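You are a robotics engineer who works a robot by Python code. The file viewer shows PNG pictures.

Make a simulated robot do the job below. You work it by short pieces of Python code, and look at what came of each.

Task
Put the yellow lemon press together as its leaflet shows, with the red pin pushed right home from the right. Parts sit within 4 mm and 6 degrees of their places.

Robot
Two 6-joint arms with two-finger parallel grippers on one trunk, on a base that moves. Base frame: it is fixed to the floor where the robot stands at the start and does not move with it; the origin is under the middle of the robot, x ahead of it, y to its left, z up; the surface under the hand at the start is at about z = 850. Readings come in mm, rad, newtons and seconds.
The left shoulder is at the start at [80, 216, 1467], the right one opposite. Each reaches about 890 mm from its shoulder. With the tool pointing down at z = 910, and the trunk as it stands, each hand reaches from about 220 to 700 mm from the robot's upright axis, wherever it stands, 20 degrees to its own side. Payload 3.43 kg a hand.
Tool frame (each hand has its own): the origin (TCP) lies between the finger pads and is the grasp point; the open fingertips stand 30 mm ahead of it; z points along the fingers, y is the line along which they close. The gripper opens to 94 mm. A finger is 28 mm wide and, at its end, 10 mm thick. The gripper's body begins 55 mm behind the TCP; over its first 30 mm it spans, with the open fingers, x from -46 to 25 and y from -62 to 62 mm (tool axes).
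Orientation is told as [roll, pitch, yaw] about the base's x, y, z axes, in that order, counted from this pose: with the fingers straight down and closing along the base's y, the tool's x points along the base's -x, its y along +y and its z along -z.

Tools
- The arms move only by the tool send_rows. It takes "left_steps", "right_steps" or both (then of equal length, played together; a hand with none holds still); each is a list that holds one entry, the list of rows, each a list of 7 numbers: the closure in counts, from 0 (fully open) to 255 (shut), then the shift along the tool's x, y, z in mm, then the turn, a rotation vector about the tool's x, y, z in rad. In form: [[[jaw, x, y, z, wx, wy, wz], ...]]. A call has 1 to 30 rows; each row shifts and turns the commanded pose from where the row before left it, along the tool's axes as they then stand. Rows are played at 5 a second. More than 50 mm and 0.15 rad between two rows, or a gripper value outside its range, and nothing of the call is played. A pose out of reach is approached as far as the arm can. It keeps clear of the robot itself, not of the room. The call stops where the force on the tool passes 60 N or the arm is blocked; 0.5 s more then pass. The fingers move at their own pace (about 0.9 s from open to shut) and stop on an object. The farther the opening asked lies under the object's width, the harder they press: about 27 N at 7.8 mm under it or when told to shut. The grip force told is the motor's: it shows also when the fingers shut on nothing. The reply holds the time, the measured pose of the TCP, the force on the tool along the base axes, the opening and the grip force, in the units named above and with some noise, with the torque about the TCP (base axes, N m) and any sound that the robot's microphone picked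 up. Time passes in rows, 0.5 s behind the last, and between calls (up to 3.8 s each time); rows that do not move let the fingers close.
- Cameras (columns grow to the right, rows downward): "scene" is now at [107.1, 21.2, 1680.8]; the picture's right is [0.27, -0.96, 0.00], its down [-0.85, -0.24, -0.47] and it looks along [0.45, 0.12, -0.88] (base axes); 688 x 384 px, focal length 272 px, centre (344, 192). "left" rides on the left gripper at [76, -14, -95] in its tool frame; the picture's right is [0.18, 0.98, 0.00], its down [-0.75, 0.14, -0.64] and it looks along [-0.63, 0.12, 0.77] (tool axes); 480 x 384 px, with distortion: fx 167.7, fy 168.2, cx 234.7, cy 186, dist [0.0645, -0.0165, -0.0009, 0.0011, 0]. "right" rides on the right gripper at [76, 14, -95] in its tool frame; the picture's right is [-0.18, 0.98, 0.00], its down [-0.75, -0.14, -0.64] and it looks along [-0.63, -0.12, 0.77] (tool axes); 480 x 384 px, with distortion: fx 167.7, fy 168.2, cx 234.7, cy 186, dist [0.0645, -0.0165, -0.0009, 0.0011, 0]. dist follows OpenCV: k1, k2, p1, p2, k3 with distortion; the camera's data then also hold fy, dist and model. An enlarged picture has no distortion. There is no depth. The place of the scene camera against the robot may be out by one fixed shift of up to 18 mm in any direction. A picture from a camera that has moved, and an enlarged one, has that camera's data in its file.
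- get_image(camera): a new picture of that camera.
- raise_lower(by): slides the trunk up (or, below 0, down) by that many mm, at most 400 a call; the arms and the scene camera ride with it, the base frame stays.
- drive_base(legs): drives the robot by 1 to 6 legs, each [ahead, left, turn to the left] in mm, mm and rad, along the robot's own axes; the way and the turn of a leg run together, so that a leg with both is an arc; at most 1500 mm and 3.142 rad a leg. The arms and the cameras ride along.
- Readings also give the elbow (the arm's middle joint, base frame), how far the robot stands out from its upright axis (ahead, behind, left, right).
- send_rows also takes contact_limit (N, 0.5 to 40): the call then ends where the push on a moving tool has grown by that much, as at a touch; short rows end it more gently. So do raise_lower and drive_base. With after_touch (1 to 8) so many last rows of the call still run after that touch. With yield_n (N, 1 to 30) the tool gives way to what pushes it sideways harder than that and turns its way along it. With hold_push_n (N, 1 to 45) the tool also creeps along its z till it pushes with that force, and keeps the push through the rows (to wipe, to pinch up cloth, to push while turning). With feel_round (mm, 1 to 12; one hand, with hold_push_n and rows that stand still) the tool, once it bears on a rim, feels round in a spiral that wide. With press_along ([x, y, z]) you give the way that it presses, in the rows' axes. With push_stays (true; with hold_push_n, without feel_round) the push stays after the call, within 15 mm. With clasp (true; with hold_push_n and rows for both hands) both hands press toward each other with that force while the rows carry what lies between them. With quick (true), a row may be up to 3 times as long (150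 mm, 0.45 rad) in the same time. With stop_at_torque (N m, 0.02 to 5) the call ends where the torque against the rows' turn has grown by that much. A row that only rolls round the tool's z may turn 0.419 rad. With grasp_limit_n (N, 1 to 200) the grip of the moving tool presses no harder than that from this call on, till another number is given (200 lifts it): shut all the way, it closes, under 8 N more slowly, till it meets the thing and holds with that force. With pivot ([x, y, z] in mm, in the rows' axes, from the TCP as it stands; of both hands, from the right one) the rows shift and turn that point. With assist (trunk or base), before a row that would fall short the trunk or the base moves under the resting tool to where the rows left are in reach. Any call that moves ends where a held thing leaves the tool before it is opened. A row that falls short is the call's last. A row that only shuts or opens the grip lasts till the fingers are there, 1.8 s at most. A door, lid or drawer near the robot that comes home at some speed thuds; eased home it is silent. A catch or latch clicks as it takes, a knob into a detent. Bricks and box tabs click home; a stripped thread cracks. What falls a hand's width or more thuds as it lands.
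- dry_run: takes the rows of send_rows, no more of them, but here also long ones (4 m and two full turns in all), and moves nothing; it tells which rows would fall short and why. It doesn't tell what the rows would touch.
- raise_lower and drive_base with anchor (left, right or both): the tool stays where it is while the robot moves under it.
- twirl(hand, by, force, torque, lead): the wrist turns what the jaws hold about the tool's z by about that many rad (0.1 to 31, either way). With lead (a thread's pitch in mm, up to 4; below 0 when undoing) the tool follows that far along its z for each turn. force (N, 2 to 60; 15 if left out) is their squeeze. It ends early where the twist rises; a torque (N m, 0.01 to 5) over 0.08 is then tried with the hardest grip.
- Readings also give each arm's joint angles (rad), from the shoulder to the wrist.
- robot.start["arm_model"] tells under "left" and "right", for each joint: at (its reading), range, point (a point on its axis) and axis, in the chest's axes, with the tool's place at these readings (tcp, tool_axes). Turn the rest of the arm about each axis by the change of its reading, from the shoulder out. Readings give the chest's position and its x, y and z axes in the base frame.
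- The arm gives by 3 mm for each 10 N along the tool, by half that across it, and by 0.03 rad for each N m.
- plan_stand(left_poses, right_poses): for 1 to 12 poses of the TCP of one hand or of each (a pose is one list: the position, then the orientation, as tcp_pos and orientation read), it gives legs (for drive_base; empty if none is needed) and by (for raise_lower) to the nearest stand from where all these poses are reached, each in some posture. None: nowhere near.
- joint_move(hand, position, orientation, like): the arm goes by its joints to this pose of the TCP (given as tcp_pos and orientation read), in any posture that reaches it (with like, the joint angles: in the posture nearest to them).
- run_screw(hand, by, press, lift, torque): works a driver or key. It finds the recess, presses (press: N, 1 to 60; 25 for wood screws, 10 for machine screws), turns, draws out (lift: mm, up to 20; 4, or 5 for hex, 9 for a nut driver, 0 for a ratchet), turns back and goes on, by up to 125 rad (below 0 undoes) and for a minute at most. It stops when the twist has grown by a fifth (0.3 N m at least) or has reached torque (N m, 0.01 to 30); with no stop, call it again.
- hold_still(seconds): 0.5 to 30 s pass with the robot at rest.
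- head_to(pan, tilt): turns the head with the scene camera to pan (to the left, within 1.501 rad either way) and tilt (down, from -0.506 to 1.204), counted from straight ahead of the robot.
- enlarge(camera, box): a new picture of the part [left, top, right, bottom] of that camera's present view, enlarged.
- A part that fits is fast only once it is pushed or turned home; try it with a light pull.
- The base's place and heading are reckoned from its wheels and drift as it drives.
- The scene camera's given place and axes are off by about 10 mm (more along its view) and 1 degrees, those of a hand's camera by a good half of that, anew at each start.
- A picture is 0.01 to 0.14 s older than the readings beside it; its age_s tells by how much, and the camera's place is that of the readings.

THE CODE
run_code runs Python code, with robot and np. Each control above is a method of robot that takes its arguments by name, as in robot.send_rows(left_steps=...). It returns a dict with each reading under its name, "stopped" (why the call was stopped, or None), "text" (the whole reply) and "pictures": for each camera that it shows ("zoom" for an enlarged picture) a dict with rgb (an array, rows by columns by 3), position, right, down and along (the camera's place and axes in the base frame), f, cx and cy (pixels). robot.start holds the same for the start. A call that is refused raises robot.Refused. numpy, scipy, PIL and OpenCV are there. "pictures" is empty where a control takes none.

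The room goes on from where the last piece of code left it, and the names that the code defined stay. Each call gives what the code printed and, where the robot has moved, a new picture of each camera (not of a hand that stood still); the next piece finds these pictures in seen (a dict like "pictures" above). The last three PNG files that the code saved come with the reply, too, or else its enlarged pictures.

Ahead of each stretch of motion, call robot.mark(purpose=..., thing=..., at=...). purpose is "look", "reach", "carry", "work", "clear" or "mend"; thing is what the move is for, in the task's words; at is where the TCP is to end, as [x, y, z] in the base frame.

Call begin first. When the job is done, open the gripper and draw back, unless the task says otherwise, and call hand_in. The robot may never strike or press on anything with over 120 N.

Request:
begin()

```text
The code runs in /workdir/runs/start0.
clock: 0.0
left_tcp_pos: [393.1, 241.4, 999.6]
left_orientation: [0.0, 0.0, 0.0]
left_contact_force: [-0.1, -0.1, 0.2]
left_ft_torque: [0.0, 0.01, 0.0]
left_opening: 94.0
left_finger_force: 0.0
left_joint angles: [0.082, -0.073, 0.0, 2.086, 0.0, -2.011, -0.082]
left_elbow: [92.7, 216.4, 1102.6]
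right_tcp_pos: [450.4, -93.4, 999.4]
right_orientation: [-0.001, -0.001, 0.0]
right_contact_force: [0.1, -0.6, 0.4]
right_ft_torque: [0.03, 0.02, 0.03]
right_opening: 93.7
right_finger_force: 0.0
right_joint angles: [-0.321, 0.134, 0.0, 1.845, 0.0, -1.979, 0.321]
right_elbow: [162.2, -187.6, 1112.6]
trunk travel left (down, up): [-798.0, 42.0]
robot x, y, heading: [2.6, 1.6, -0.003]
stands out: [501.0, 332.0, 305.0, 304.0]
chest position: [0.4, 0.0, 1466.1]
chest axes: [[1.0, 0.0, -0.0002], [0.0, 1.0, 0.0], [0.0002, 0.0, 1.0]]
head pan, tilt: [0.269, 1.084]
at 0 s; pictures: scene, right, left
```

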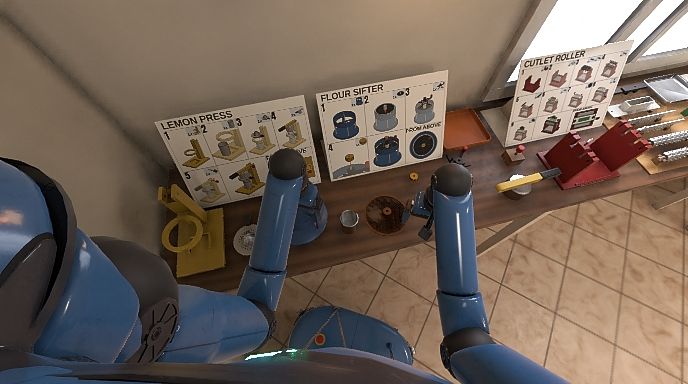

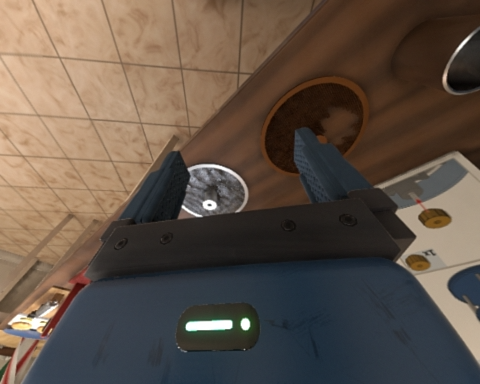

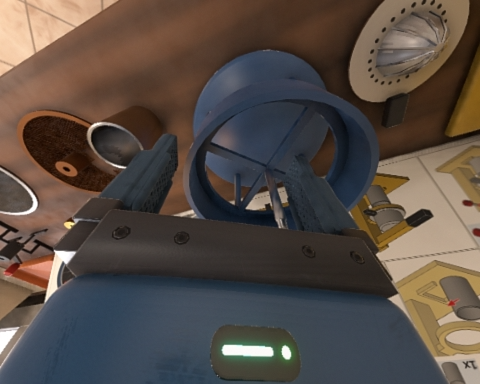

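```python
from PIL import Image
import cv2, json
def sv(p,name):
    Image.fromarray(p['rgb']).save(name)
r=robot.enlarge(camera='scene',box=[150,90,330,215]); sv(r['pictures']['zoom'],'a.png')
print({k:(v if k!='rgb' else v.shape) for k,v in r['pictures']['zoom'].items()})
r=robot.enlarge(camera='scene',box=[150,170,330,290]); sv(r['pictures']['zoom'],'b.png')
print(robot.start.keys())
print(robot.start['arm_model'])
```

```text
{'position': array([ 107.1,   21.2, 1680.8]), 'right': array([ 0.2661, -0.964 ,  0.    ]), 'down': array([-0.8522, -0.2352, -0.4674]), 'along': array([ 0.4506,  0.1244, -0.884 ]), 'f': 836.8, 'cx': 663.5, 'cy': 313.3, 'age_s': 0.028, 'rgb': (384, 688, 3)}
dict_keys(['stopped', 'text', 'clock', 'left_tcp_pos', 'left_orientation', 'left_contact_force', 'left_ft_torque', 'left_opening', 'left_finger_force', 'left_joint angles', 'left_elbow', 'right_tcp_pos', 'right_orientation', 'right_contact_force', 'right_ft_torque', 'right_opening', 'right_finger_force', 'right_joint angles', 'right_elbow', 'trunk travel left (down, up)', 'robot x, y, heading', 'stands out', 'chest position', 'chest axes', 'head pan, tilt', 'pictures', 'arm_model'])
{'left': {'at': [0.08255, -0.074, 0.0, 2.08514, -0.00017, -2.0101, -0.08273], 'range': [[-1.8675, 1.8675], [-1.15192, 2.16421], [0.0, 0.0], [0.03491, 2.56563], [-2.86234, 2.86234], [-2.00713, 2.00713], [-3.00197, 3.00197]], 'point': [[79.7, 215.6, 102.1], [79.7, 215.6, 0.2], [71.8, 214.9, -108.2], [89.9, 216.4, -364.0], [197.2, 225.3, -354.1], [391.9, 241.4, -262.0], [392.0, 241.4, -332.0]], 'axis': [[-0.0002, 0.0, 1.0], [0.0824, -0.9966, 0.0], [0.0, 0.0, 0.0], [0.0824, -0.9966, 0.0], [-0.9014, -0.0745, -0.4265], [0.0825, -0.9966, -0.0003], [-0.0013, -0.0004, 1.0]], 'slides': [False, False, False, False, False, False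, False], 'tcp': [392.1, 241.5, -467.0], 'tool_axes': [[-1.0, 0.0002, -0.0013], [0.0002, 1.0, 0.0004], [0.0013, 0.0004, -1.0]]}, 'right': {'at': [-0.32097, 0.13456, 0.0, 1.84481, 0.0, -1.97938, 0.32114], 'range': [[-1.8675, 1.8675], [-1.15192, 2.16421], [0.0, 0.0], [0.03491, 2.56563], [-2.86234, 2.86234], [-2.00713, 2.00713], [-3.00197, 3.00197]], 'point': [[79.7, -215.7, 102.1], [79.7, -215.7, 0.2], [93.6, -211.1, -107.5], [160.7, -188.8, -354.0], [263.2, -154.7, -347.5], [451.2, -92.2, -261.7], [451.2, -92.2, -331.7]], 'axis': [[0.0002, 0.0, -1.0], [0.3155, -0.9489, 0.0], [0.0, 0.0, 0.0], [0.3155, -0.9489, 0.0], [0.8708, 0.2895, 0.3974], [0.3155, -0.9489, 0.0001], [0.0002, 0.0, -1.0]], 'slides': [False, False, False, False, False, False, False], 'tcp': [451.2, -92.2, -466.7], 'tool_axes': [[-1.0, 0.0001, -0.0002], [0.0001, 1.0, 0.0], [0.0002, 0.0, -1.0]]}}
at 0 s; pictures: a.png, b.png
```

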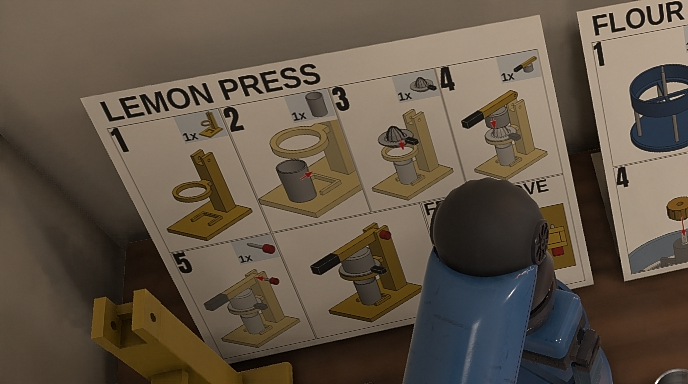

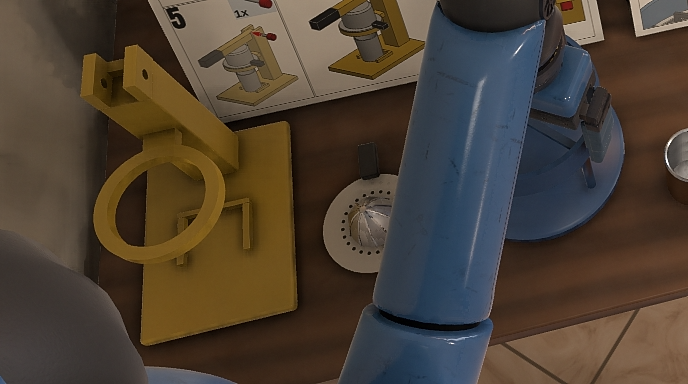

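```python
def z(cam,box,name):
    r=robot.enlarge(camera=cam,box=box); p=r['pictures']['zoom']; sv(p,name); return p
def zz(cam,box,name,s=2):
    r=robot.enlarge(camera=cam,box=box); p=r['pictures']['zoom']
    Image.fromarray(p['rgb']).resize((p['rgb'].shape[1]*s,p['rgb'].shape[0]*s),Image.LANCZOS).save(name); return p
zz('scene',[160,110,250,165],'a.png')
zz('scene',[235,100,315,155],'b.png')
zz('scene',[180,158,270,210],'c.png')
```

```text
at 0 s; pictures: a.png, b.png, c.png
```

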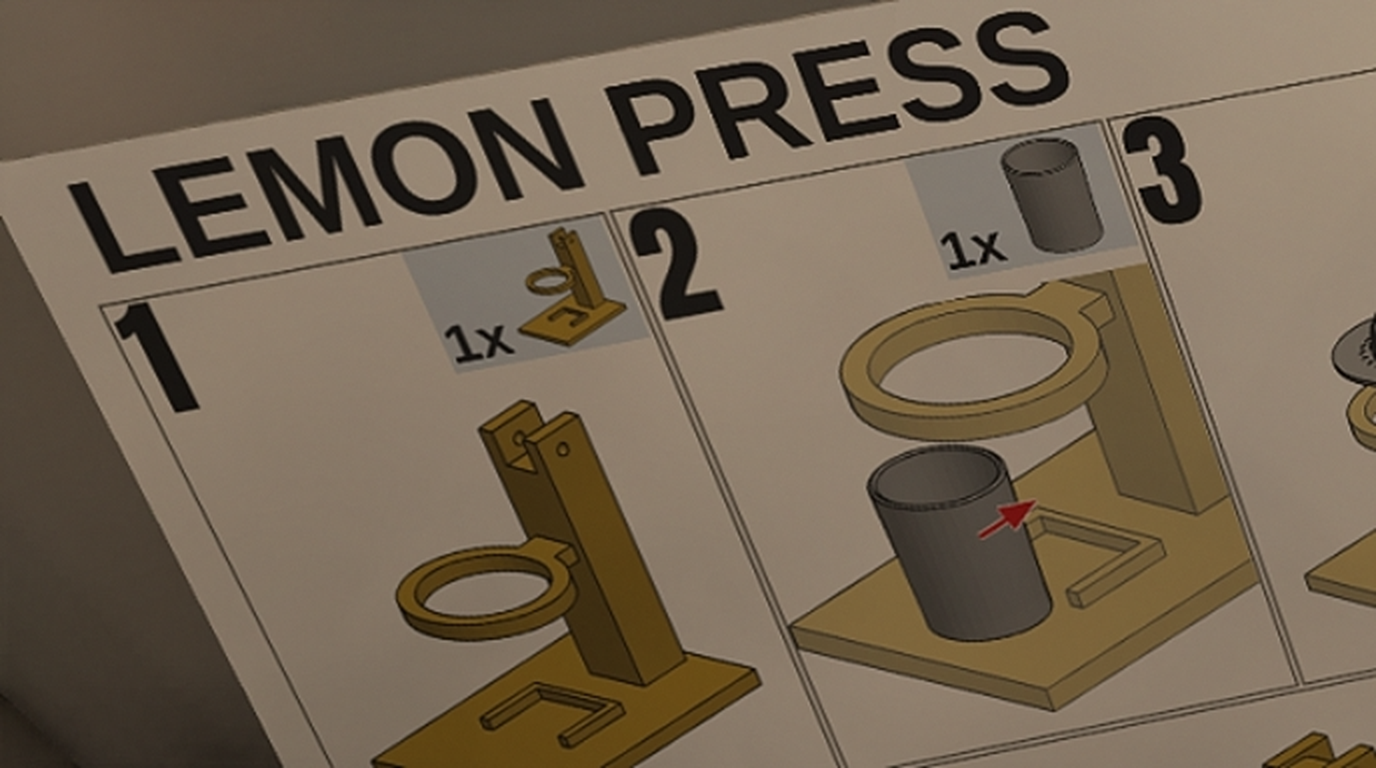

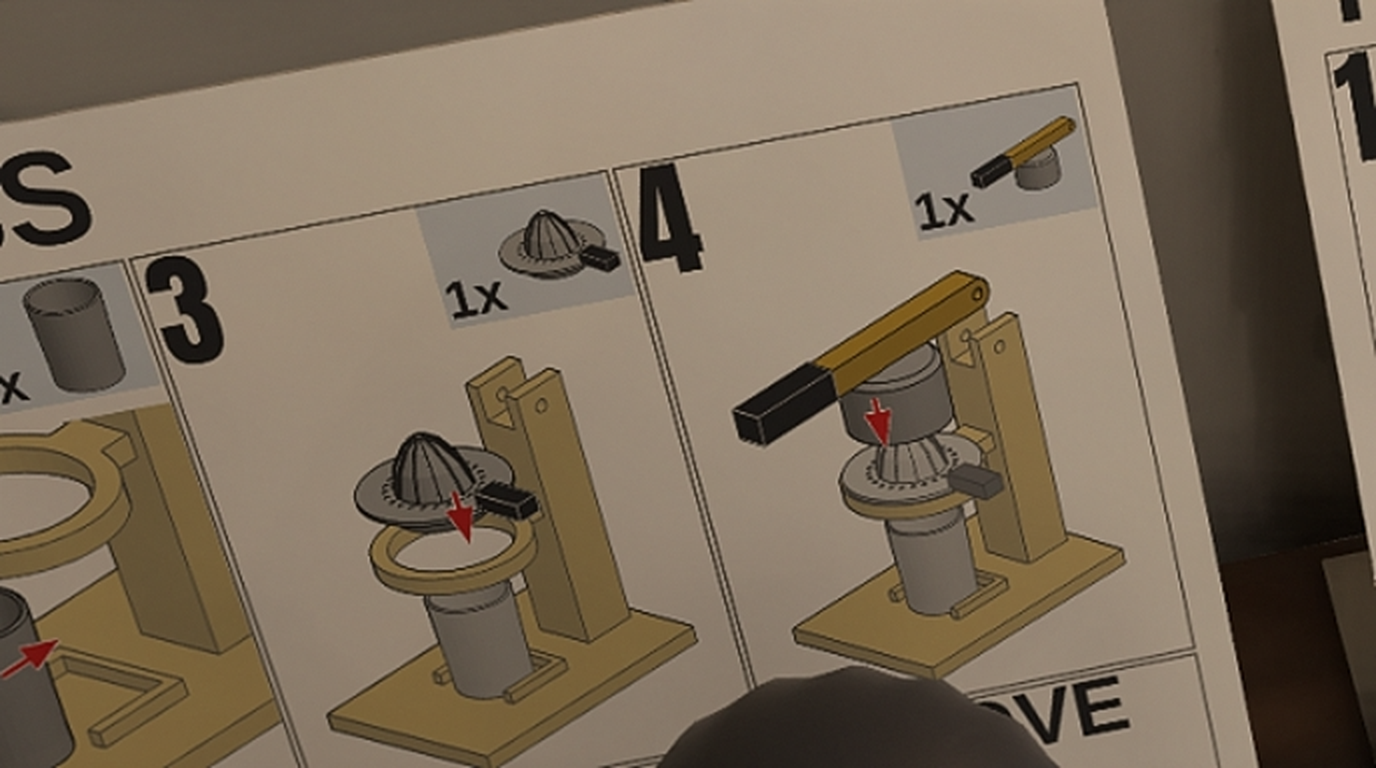

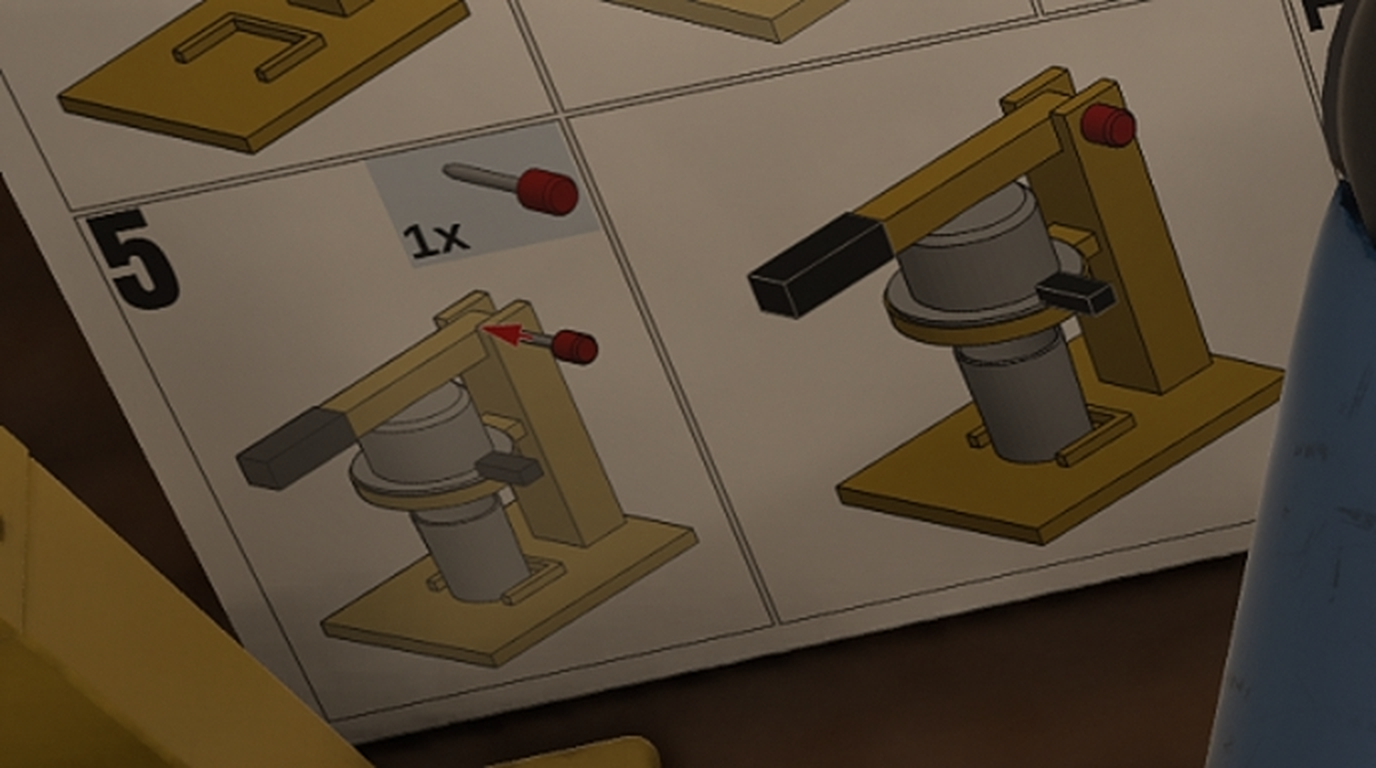

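```python
zz('scene',[310,150,460,250],'a.png')
zz('scene',[440,110,600,210],'b.png')
zz('scene',[560,60,688,190],'c.png')
```

```text
at 0 s; pictures: a.png, b.png, c.png
```

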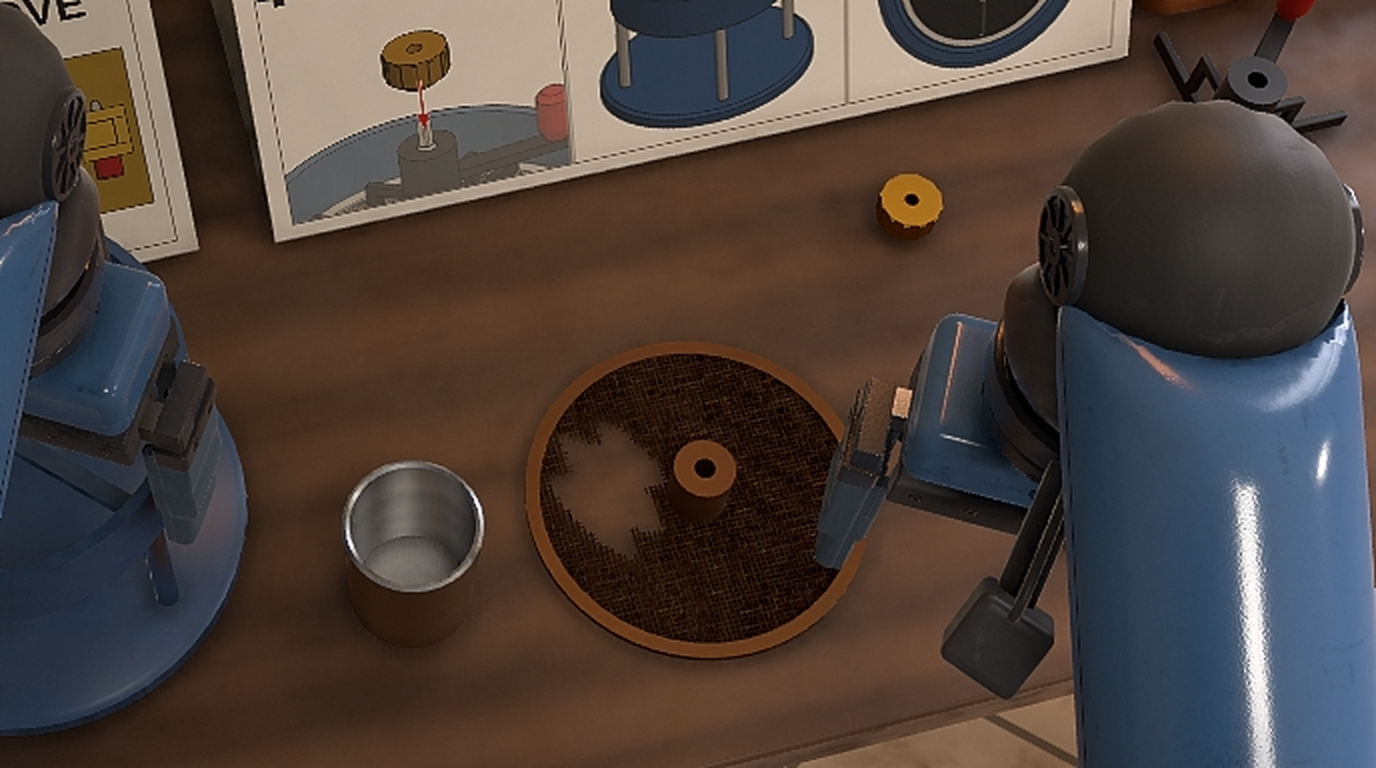

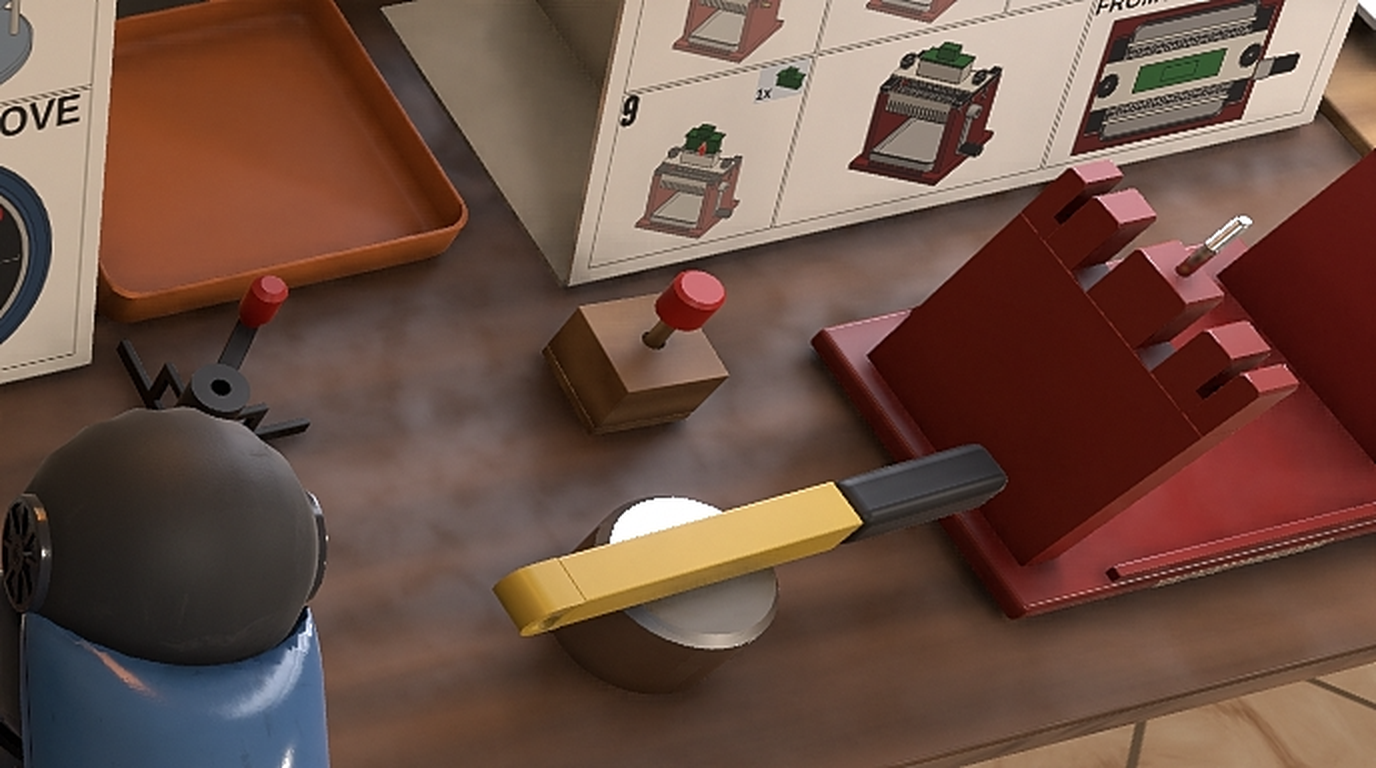

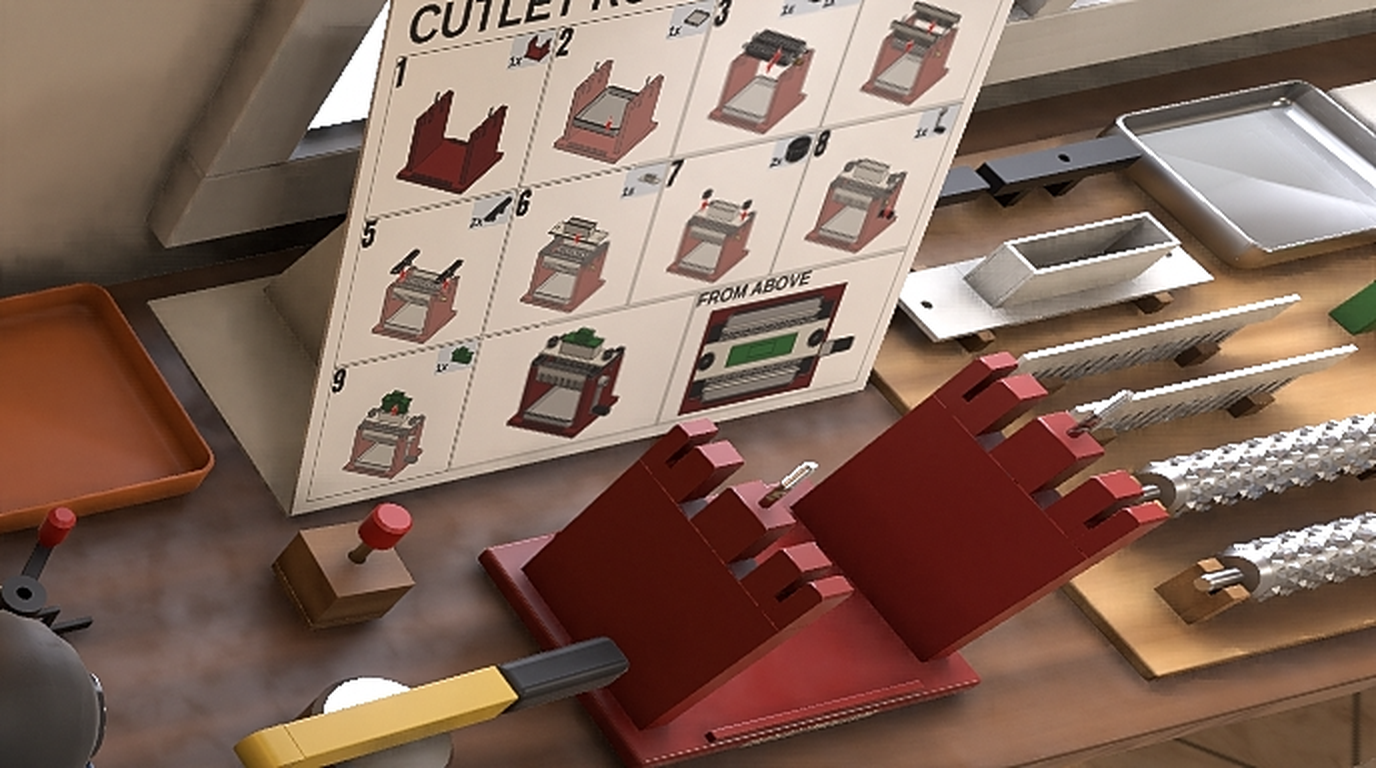

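```python
def ray(p,u,v):
    if p.get('dist') is not None:
        K=np.array([[p['f'],0,p['cx']],[0,p.get('fy',p['f']),p['cy']],[0,0,1]])
        x,y=cv2.undistortPoints(np.array([[[u,v]]],float),K,np.array(p['dist'],float))[0,0]
    else:
        x=(u-p['cx'])/p['f']; y=(v-p['cy'])/p['f']
    d=np.array(p['right'])*x+np.array(p['down'])*y+np.array(p['along'])
    return np.array(p['position'],float),d/np.linalg.norm(d)
def hit(p,u,v,z):
    o,d=ray(p,u,v); return o+d*(z-o[2])/d[2]
def proj(p,P):
    P=np.atleast_2d(P)-np.array(p['position'])
    x=P@np.array(p['right']);y=P@np.array(p['down']);w=P@np.array(p['along'])
    x=x/w;y=y/w
    if p.get('dist') is not None:
        k1,k2,p1,p2,k3=p['dist']; r2=x*x+y*y; rad=1+k1*r2+k2*r2*r2+k3*r2**3
        x,y=x*rad+2*p1*x*y+p2*(r2+2*x*x), y*rad+p1*(r2+2*y*y)+2*p2*x*y
    return np.stack([x*p['f']+p['cx'],y*p.get('fy',p['f'])+p['cy']],-1)
S0=robot.start['pictures']['scene']
print({k:v for k,v in robot.start['pictures']['left'].items() if k!='rgb'})
for n,(u,v) in dict(edgeL=(290,277),edgeM=(420,243),edgeR=(600,198),edgeRR=(686,176),cup=(349,227),frameFL=(177,279),frameFR=(225,267),frameBR=(223,207),strainer=(248,241),sift=(300,217),pinblock=(513,159),lever=(518,190),lf1=(203,208),lf2=(321,182),wallcorner=(160,185),backR=(490,108)).items():
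    print(n,hit(S0,u,v,850).round())
zz('left',[320,130,480,290],'a.png')
zz('left',[330,0,480,140],'b.png')
zz('scene',[150,175,240,285],'c.png')
```

```text
{'position': array([ 316.5,  226.5, 1093.5]), 'right': array([-0.1826,  0.9831, -0.0017]), 'down': array([0.7536, 0.141 , 0.6421]), 'along': array([ 0.6315,  0.116 , -0.7666]), 'f': 167.7, 'cx': 234.7, 'cy': 186.0, 'fy': 168.2, 'dist': array([ 0.0645, -0.0165, -0.0009,  0.0011,  0.    ]), 'model': 'radial', 'age_s': 0.046}
edgeL [214. 217. 850.]
edgeM [ 419. -140.  850.]
edgeR [ 741. -710.  850.]
edgeRR [  917. -1019.   850.]
cup [412.  89. 850.]
frameFL [119. 536. 850.]
frameFR [189. 416. 850.]
frameBR [368. 514. 850.]
strainer [282. 383. 850.]
sift [402. 253. 850.]
pinblock [ 829. -426.  850.]
lever [ 699. -441.  850.]
lf1 [347. 577. 850.]
lf2 [547. 227. 850.]
wallcorner [386. 766. 850.]
backR [1068. -338.  850.]
at 0 s; pictures: a.png, b.png, c.png
```

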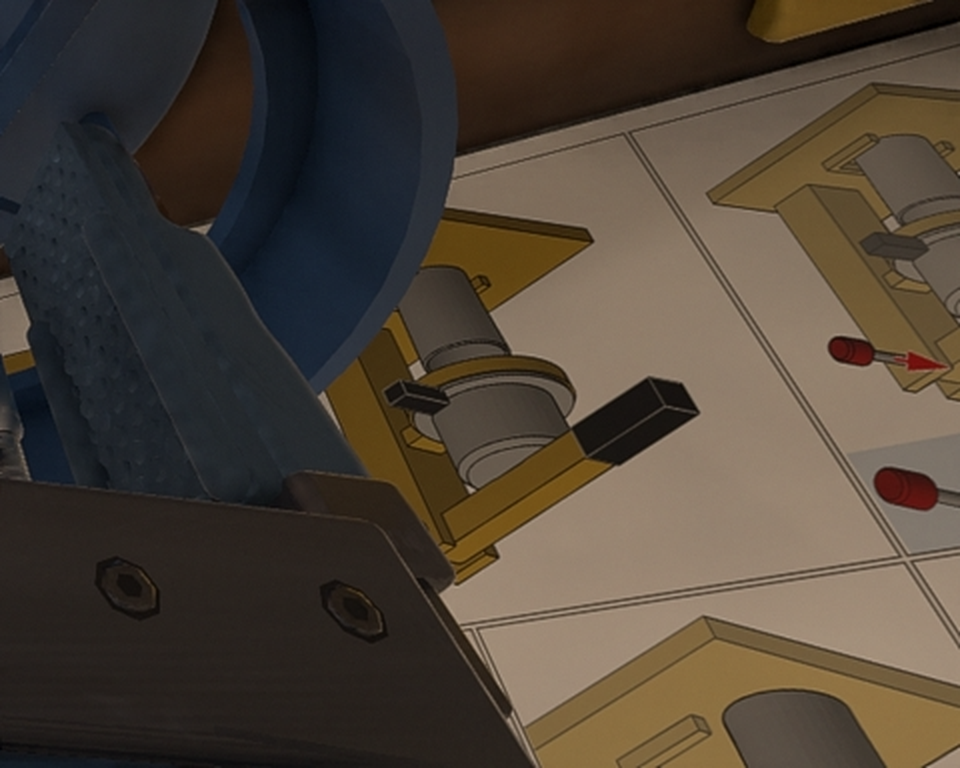

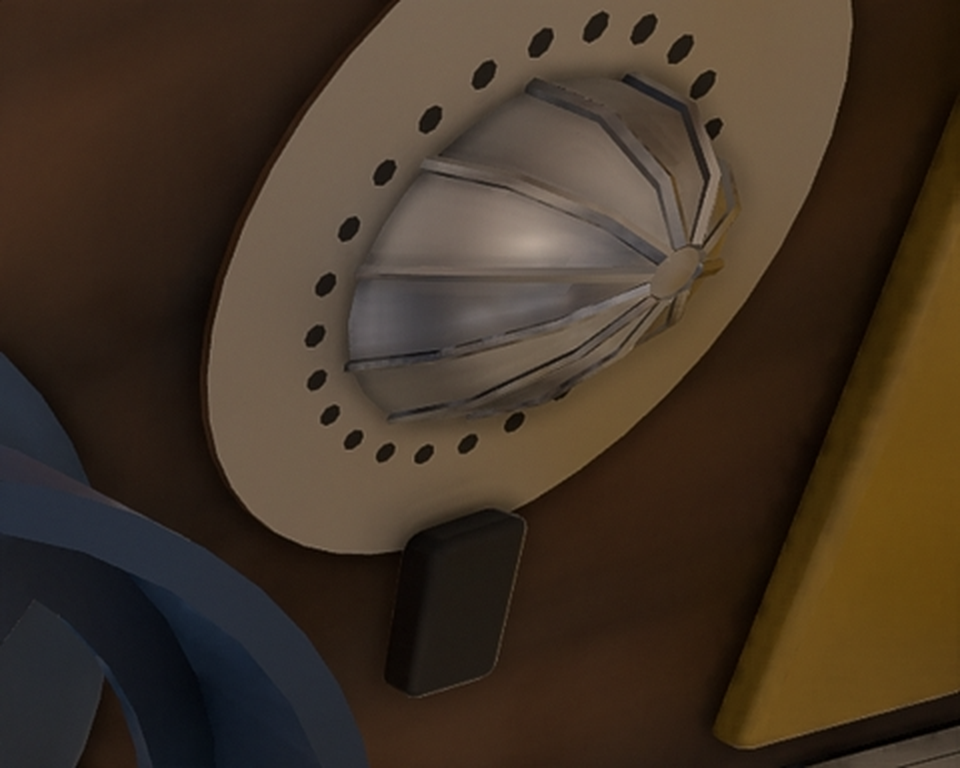

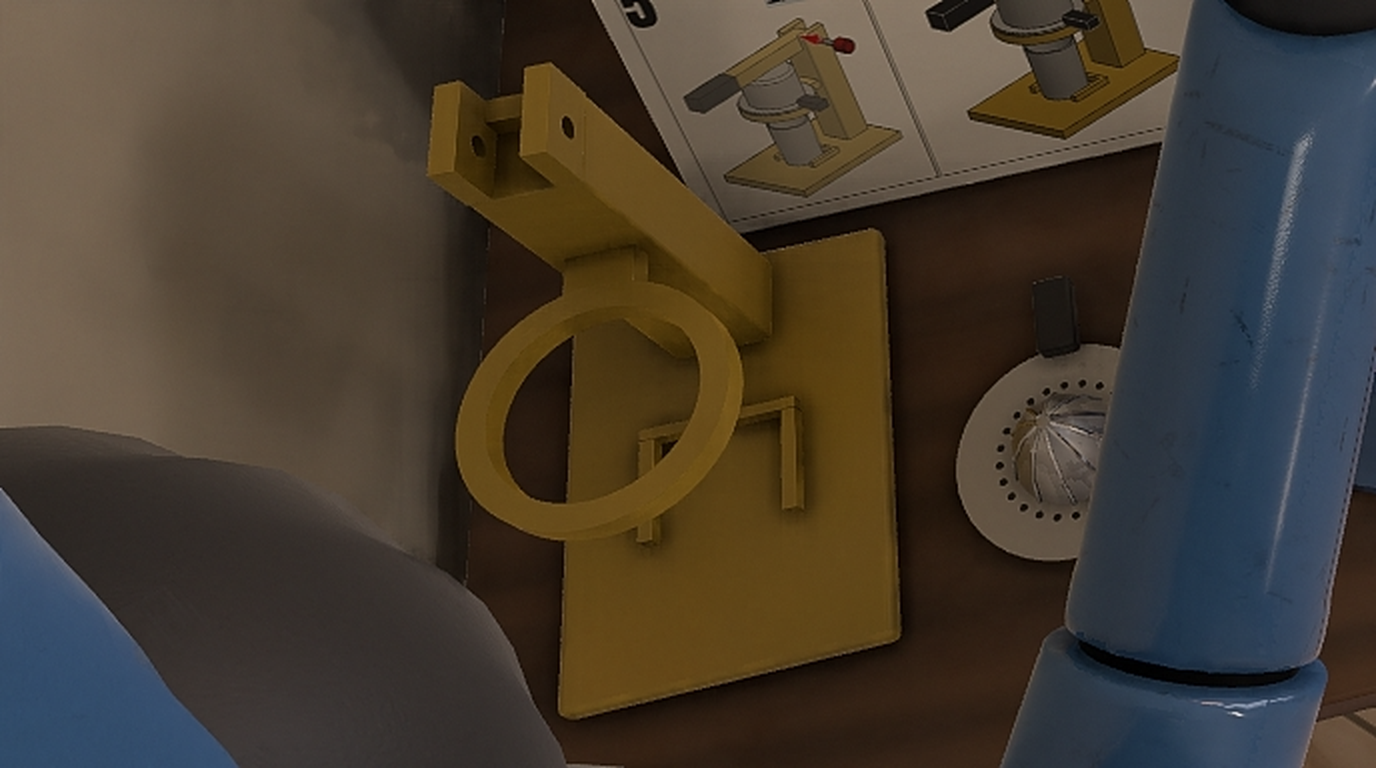

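```python
import pickle
DB={}
def grab(cam,box,key=None):
    r=robot.enlarge(camera=cam,box=[int(b) for b in box]); p=dict(r['pictures']['zoom']); p['cam']=cam
    if key: DB[key]=p
    return p
def show(p,name,s=2,gain=1.0,pts=None,lines=None,crop=None,grid=0):
    im=p['rgb'].astype(float)*gain
    im=np.clip(im,0,255).astype(np.uint8)
    ox=oy=0
    if crop is not None:
        ox,oy=crop[0],crop[1]; im=im[crop[1]:crop[3],crop[0]:crop[2]]
    im=cv2.resize(im,None,fx=s,fy=s,interpolation=cv2.INTER_CUBIC).copy()
    T=lambda q:(int(round(((q[0]-ox+0.5)*s-0.5)*16)),int(round(((q[1]-oy+0.5)*s-0.5)*16)))
    if lines is not None:
        for L in lines:
            L=np.array(L)
            w=(L-np.array(p['position']))@np.array(p['along'])
            q=proj(p,L)
            for i in range(len(q)-1):
                if w[i]>5 and w[i+1]>5 and np.abs(q[i:i+2]).max()<1e4: cv2.line(im,T(q[i]),T(q[i+1]),(0,255,255),1,cv2.LINE_AA,4)
    if pts is not None:
        for q in proj(p,np.array(pts)):
            if np.abs(q).max()<1e4: cv2.circle(im,T(q),3*16,(0,255,0),1,cv2.LINE_AA,4)
    Image.fromarray(im).save(name)
p=grab('scene',[140,178,254,242],'s0_frameA'); show(p,'a.png',gain=1.8)
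print({k:v for k,v in p.items() if k!='rgb'})
p=grab('scene',[150,220,264,284],'s0_frameB'); show(p,'b.png',gain=1.8)
p=grab('left',[70,90,190,186],'l0_cup'); show(p,'c.png',gain=1.8)
print({k:v for k,v in p.items() if k!='rgb'})
r=robot.enlarge(camera='left',box=[70,90,190,186]); print(r.keys()); print(r['text'])
```

```text
{'position': array([ 107.1,   21.2, 1680.8]), 'right': array([ 0.2661, -0.964 ,  0.    ]), 'down': array([-0.8522, -0.2352, -0.4674]), 'along': array([ 0.4506,  0.1244, -0.884 ]), 'f': 1634.3, 'cx': 1226.0, 'cy': 84.0, 'age_s': 0.028, 'cam': 'scene'}
{'position': array([ 316.5,  226.5, 1093.5]), 'right': array([-0.1826,  0.9831, -0.0017]), 'down': array([0.7536, 0.141 , 0.6421]), 'along': array([ 0.6315,  0.116 , -0.7666]), 'f': 686.8, 'cx': 653.4, 'cy': 383.3, 'age_s': 0.046, 'cam': 'left'}
dict_keys(['stopped', 'text', '4.10 times; it has an f, cx and cy of its own', 'pictures'])
4.10 times; it has an f, cx and cy of its own
at 0 s; pictures: a.png, b.png, c.png
```

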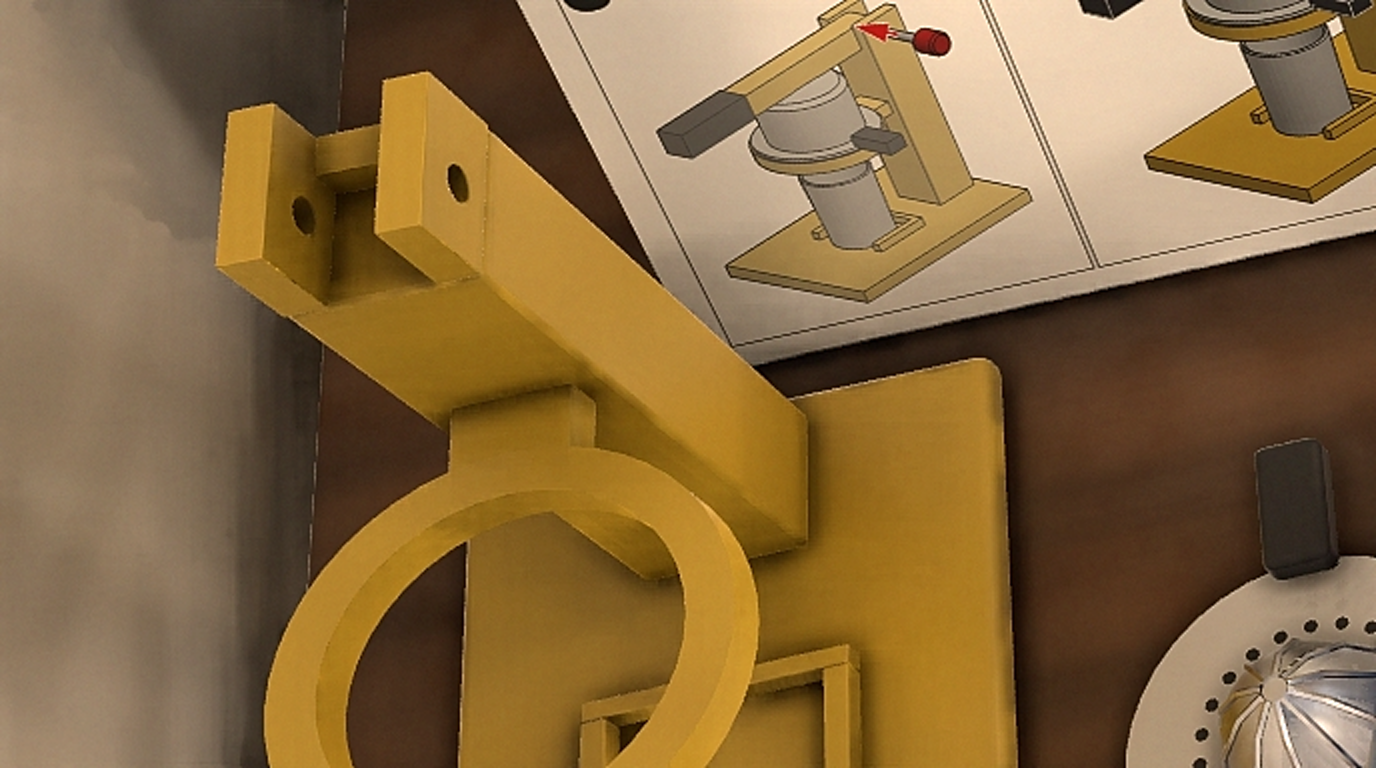

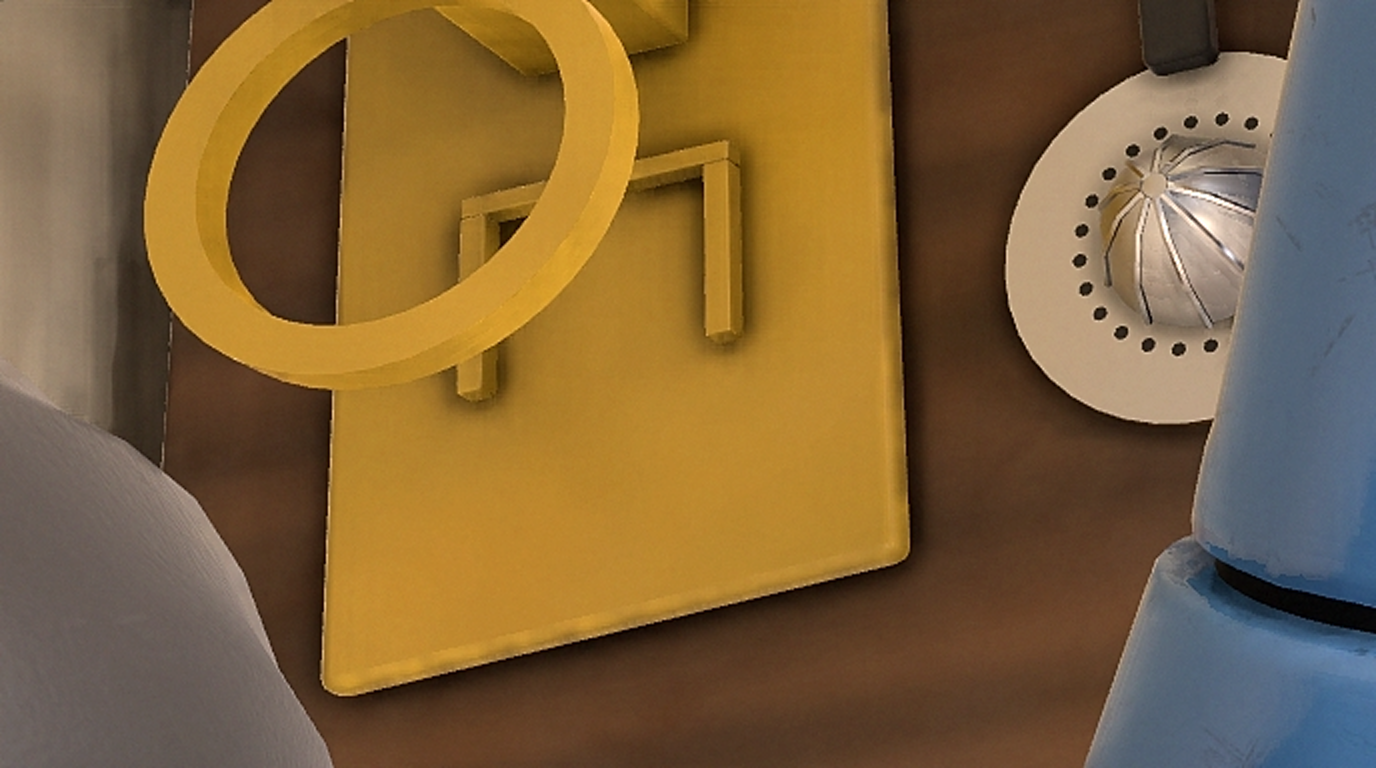

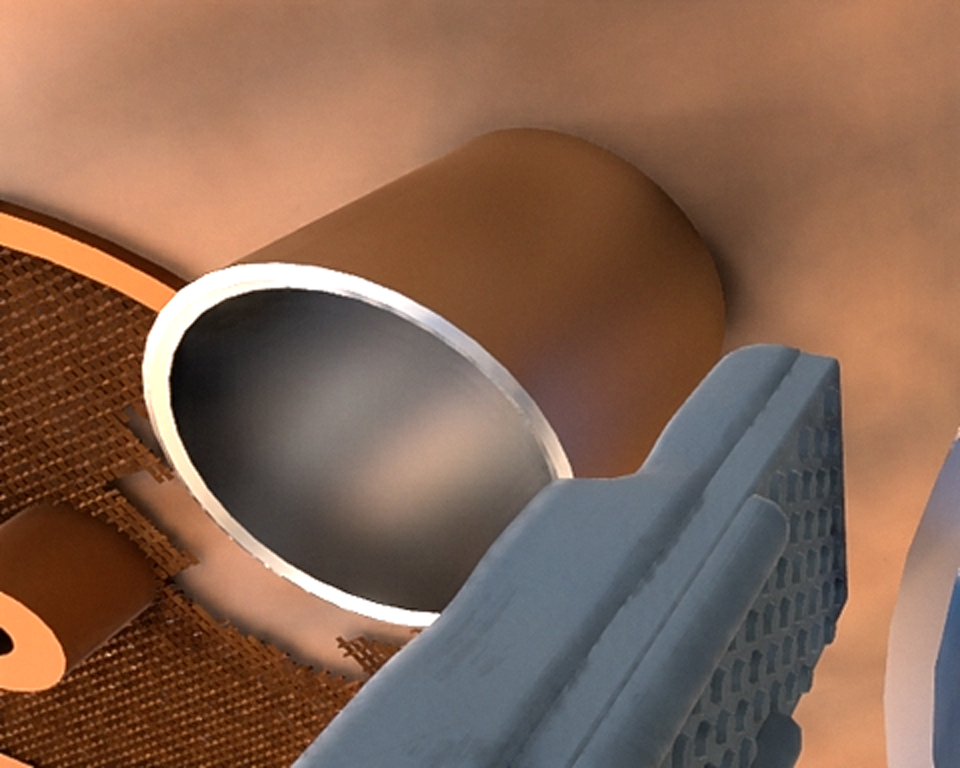

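```python
from scipy.optimize import least_squares
from scipy.spatial.transform import Rotation as Rot
def px(u,v,s=2,ox=0,oy=0): return np.array([(u+0.5)/s-0.5+ox,(v+0.5)/s-0.5+oy])
def Rz(a): return Rot.from_rotvec([0,0,a]).as_matrix()
F0=dict(ox=240,oy=525,yaw=0.517,w=22,xf=60,xb=96,H=220,wi=11,xh=78,zh=200,zf=185,zr=125,Ro=52,Ri=40,gi=28,go=34,xg=34,xgf=-20,hg=20,hp=12,z0=850)
def fw(F,P): return np.array(P,float)@Rz(F['yaw']).T+np.array([F['ox'],F['oy'],F['z0']])
def fpts(F):
    f=F
    return dict(rFR=(f['xf'],-f['w'],f['H']),rFL=(f['xf'],-f['wi'],f['H']),rBR=(f['xb'],-f['w'],f['H']),rBL=(f['xb'],-f['wi'],f['H']),
     lFR=(f['xf'],f['wi'],f['H']),lFL=(f['xf'],f['w'],f['H']),lBR=(f['xb'],f['wi'],f['H']),lBL=(f['xb'],f['w'],f['H']),
     hRo=(f['xh'],-f['w'],f['zh']),hLi=(f['xh'],f['wi'],f['zh']),hRi=(f['xh'],-f['wi'],f['zh']),hLo=(f['xh'],f['w'],f['zh']),
     flFR=(f['xf'],-f['w'],f['zf']),flBR=(f['xb'],-f['w'],f['zf']),flFL=(f['xf'],f['w'],f['zf']),flFLi=(f['xf'],f['wi'],f['zf']),flFRi=(f['xf'],-f['wi'],f['zf']),
     cFR=(f['xf'],-f['w'],f['hp']),cBR=(f['xb'],-f['w'],f['hp']),cFL=(f['xf'],f['w'],f['hp']),
     gBR=(f['xg'],-f['go'],f['hg']),gBL=(f['xg'],f['go'],f['hg']),gFRo=(f['xgf'],-f['go'],f['hg']),gFRi=(f['xgf'],-f['gi'],f['hg']),gFLo=(f['xgf'],f['go'],f['hg']),gFLi=(f['xgf'],f['gi'],f['hg']))
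obsA=dict(rFR=(421,225),rFL=(375,235),rBR=(428,71),rBL=(383,80),lFR=(263,258),lFL=(217,267),lBR=(274,103),lBL=(228,112),hRo=(457,182),hLi=(304,215),flFR=(484,276),flBR=(490,129),flFL=(290,316),flFLi=(330,305),cFR=(807,543),cBR=(807,415),cFL=(645,579),gBR=(848,645),gBL=(582,704))
obsB=dict(gFRo=(731,330),gFRi=(706,335),gFLo=(457,391),gFLi=(482,386))
ringO=[('s0_frameB',q) for q in [(145,215),(200,338),(325,374),(613,100)]]+[('s0_frameA',q) for q in [(265,720),(640,458),(733,600)]]
ringI=[('s0_frameB',q) for q in [(196,210),(320,325),(430,300),(565,115)]]+[('s0_frameA',q) for q in [(560,490),(685,610)]]
keys=[k for k in F0 if k not in('hp','z0')]
def res(x):
    F=dict(F0);F.update(zip(keys,x));P=fpts(F);r=[]
    for key,ob in(('s0_frameA',obsA),('s0_frameB',obsB)):
        for n,q in ob.items(): r+=list(proj(DB[key],fw(F,P[n]))[0]-px(*q))
    for L,R in((ringO,'Ro'),(ringI,'Ri')):
        for key,q in L:
            h=hit(DB[key],*px(*q),F['z0']+F['zr']); r.append(2*(np.hypot(h[0]-F['ox'],h[1]-F['oy'])-F[R]))
    return np.array(r)
s=least_squares(res,[F0[k] for k in keys]);F1=dict(F0);F1.update(zip(keys,s.x))
print({k:round(v,3) for k,v in F1.items()});print(s.fun.round(1))
p=grab('scene',[296,186,410,250],'s0_cup'); show(p,'a.png',gain=1.8)
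p=grab('scene',[215,200,329,264],'s0_str'); show(p,'b.png',gain=1.8)
p=grab('left',[330,0,480,140],'l0_str'); show(p,'c.png',gain=1.8)
```

```text
{'ox': np.float64(229.731), 'oy': np.float64(515.411), 'yaw': np.float64(0.51), 'w': np.float64(20.995), 'xf': np.float64(66.846), 'xb': np.float64(105.715), 'H': np.float64(200.447), 'wi': np.float64(11.598), 'xh': np.float64(84.493), 'zh': np.float64(186.987), 'zf': np.float64(174.726), 'zr': np.float64(122.024), 'Ro': np.float64(51.445), 'Ri': np.float64(40.461), 'gi': np.float64(27.462), 'go': np.float64(33.547), 'xg': np.float64(32.003), 'xgf': np.float64(-19.688), 'hg': np.float64(18.501), 'hp': 12, 'z0': 850}
[-0.3 -0.3  0.  -0.7 -0.   0.7  0.4  0.6 -0.2 -0.7 -0.1 -0.5  0.1  0.
  0.8 -0.   0.   0.5 -0.  -0.5 -0.2  0.2 -0.2 -0.6 -1.5  0.5  0.6  1.5
  0.5  0.2 -0.2 -0.8  0.3 -0.1 -0.2  0.  -0.2 -0.  -0.1 -0.3  0.1 -0.
  0.1  0.3  0.1 -0.  -0.3  0.5  0.2 -0.6 -0.3  1.  -0.5 -0.2  0.2 -0.1
  0.1 -0.2  0.1]
at 0 s; pictures: a.png, b.png, c.png
```

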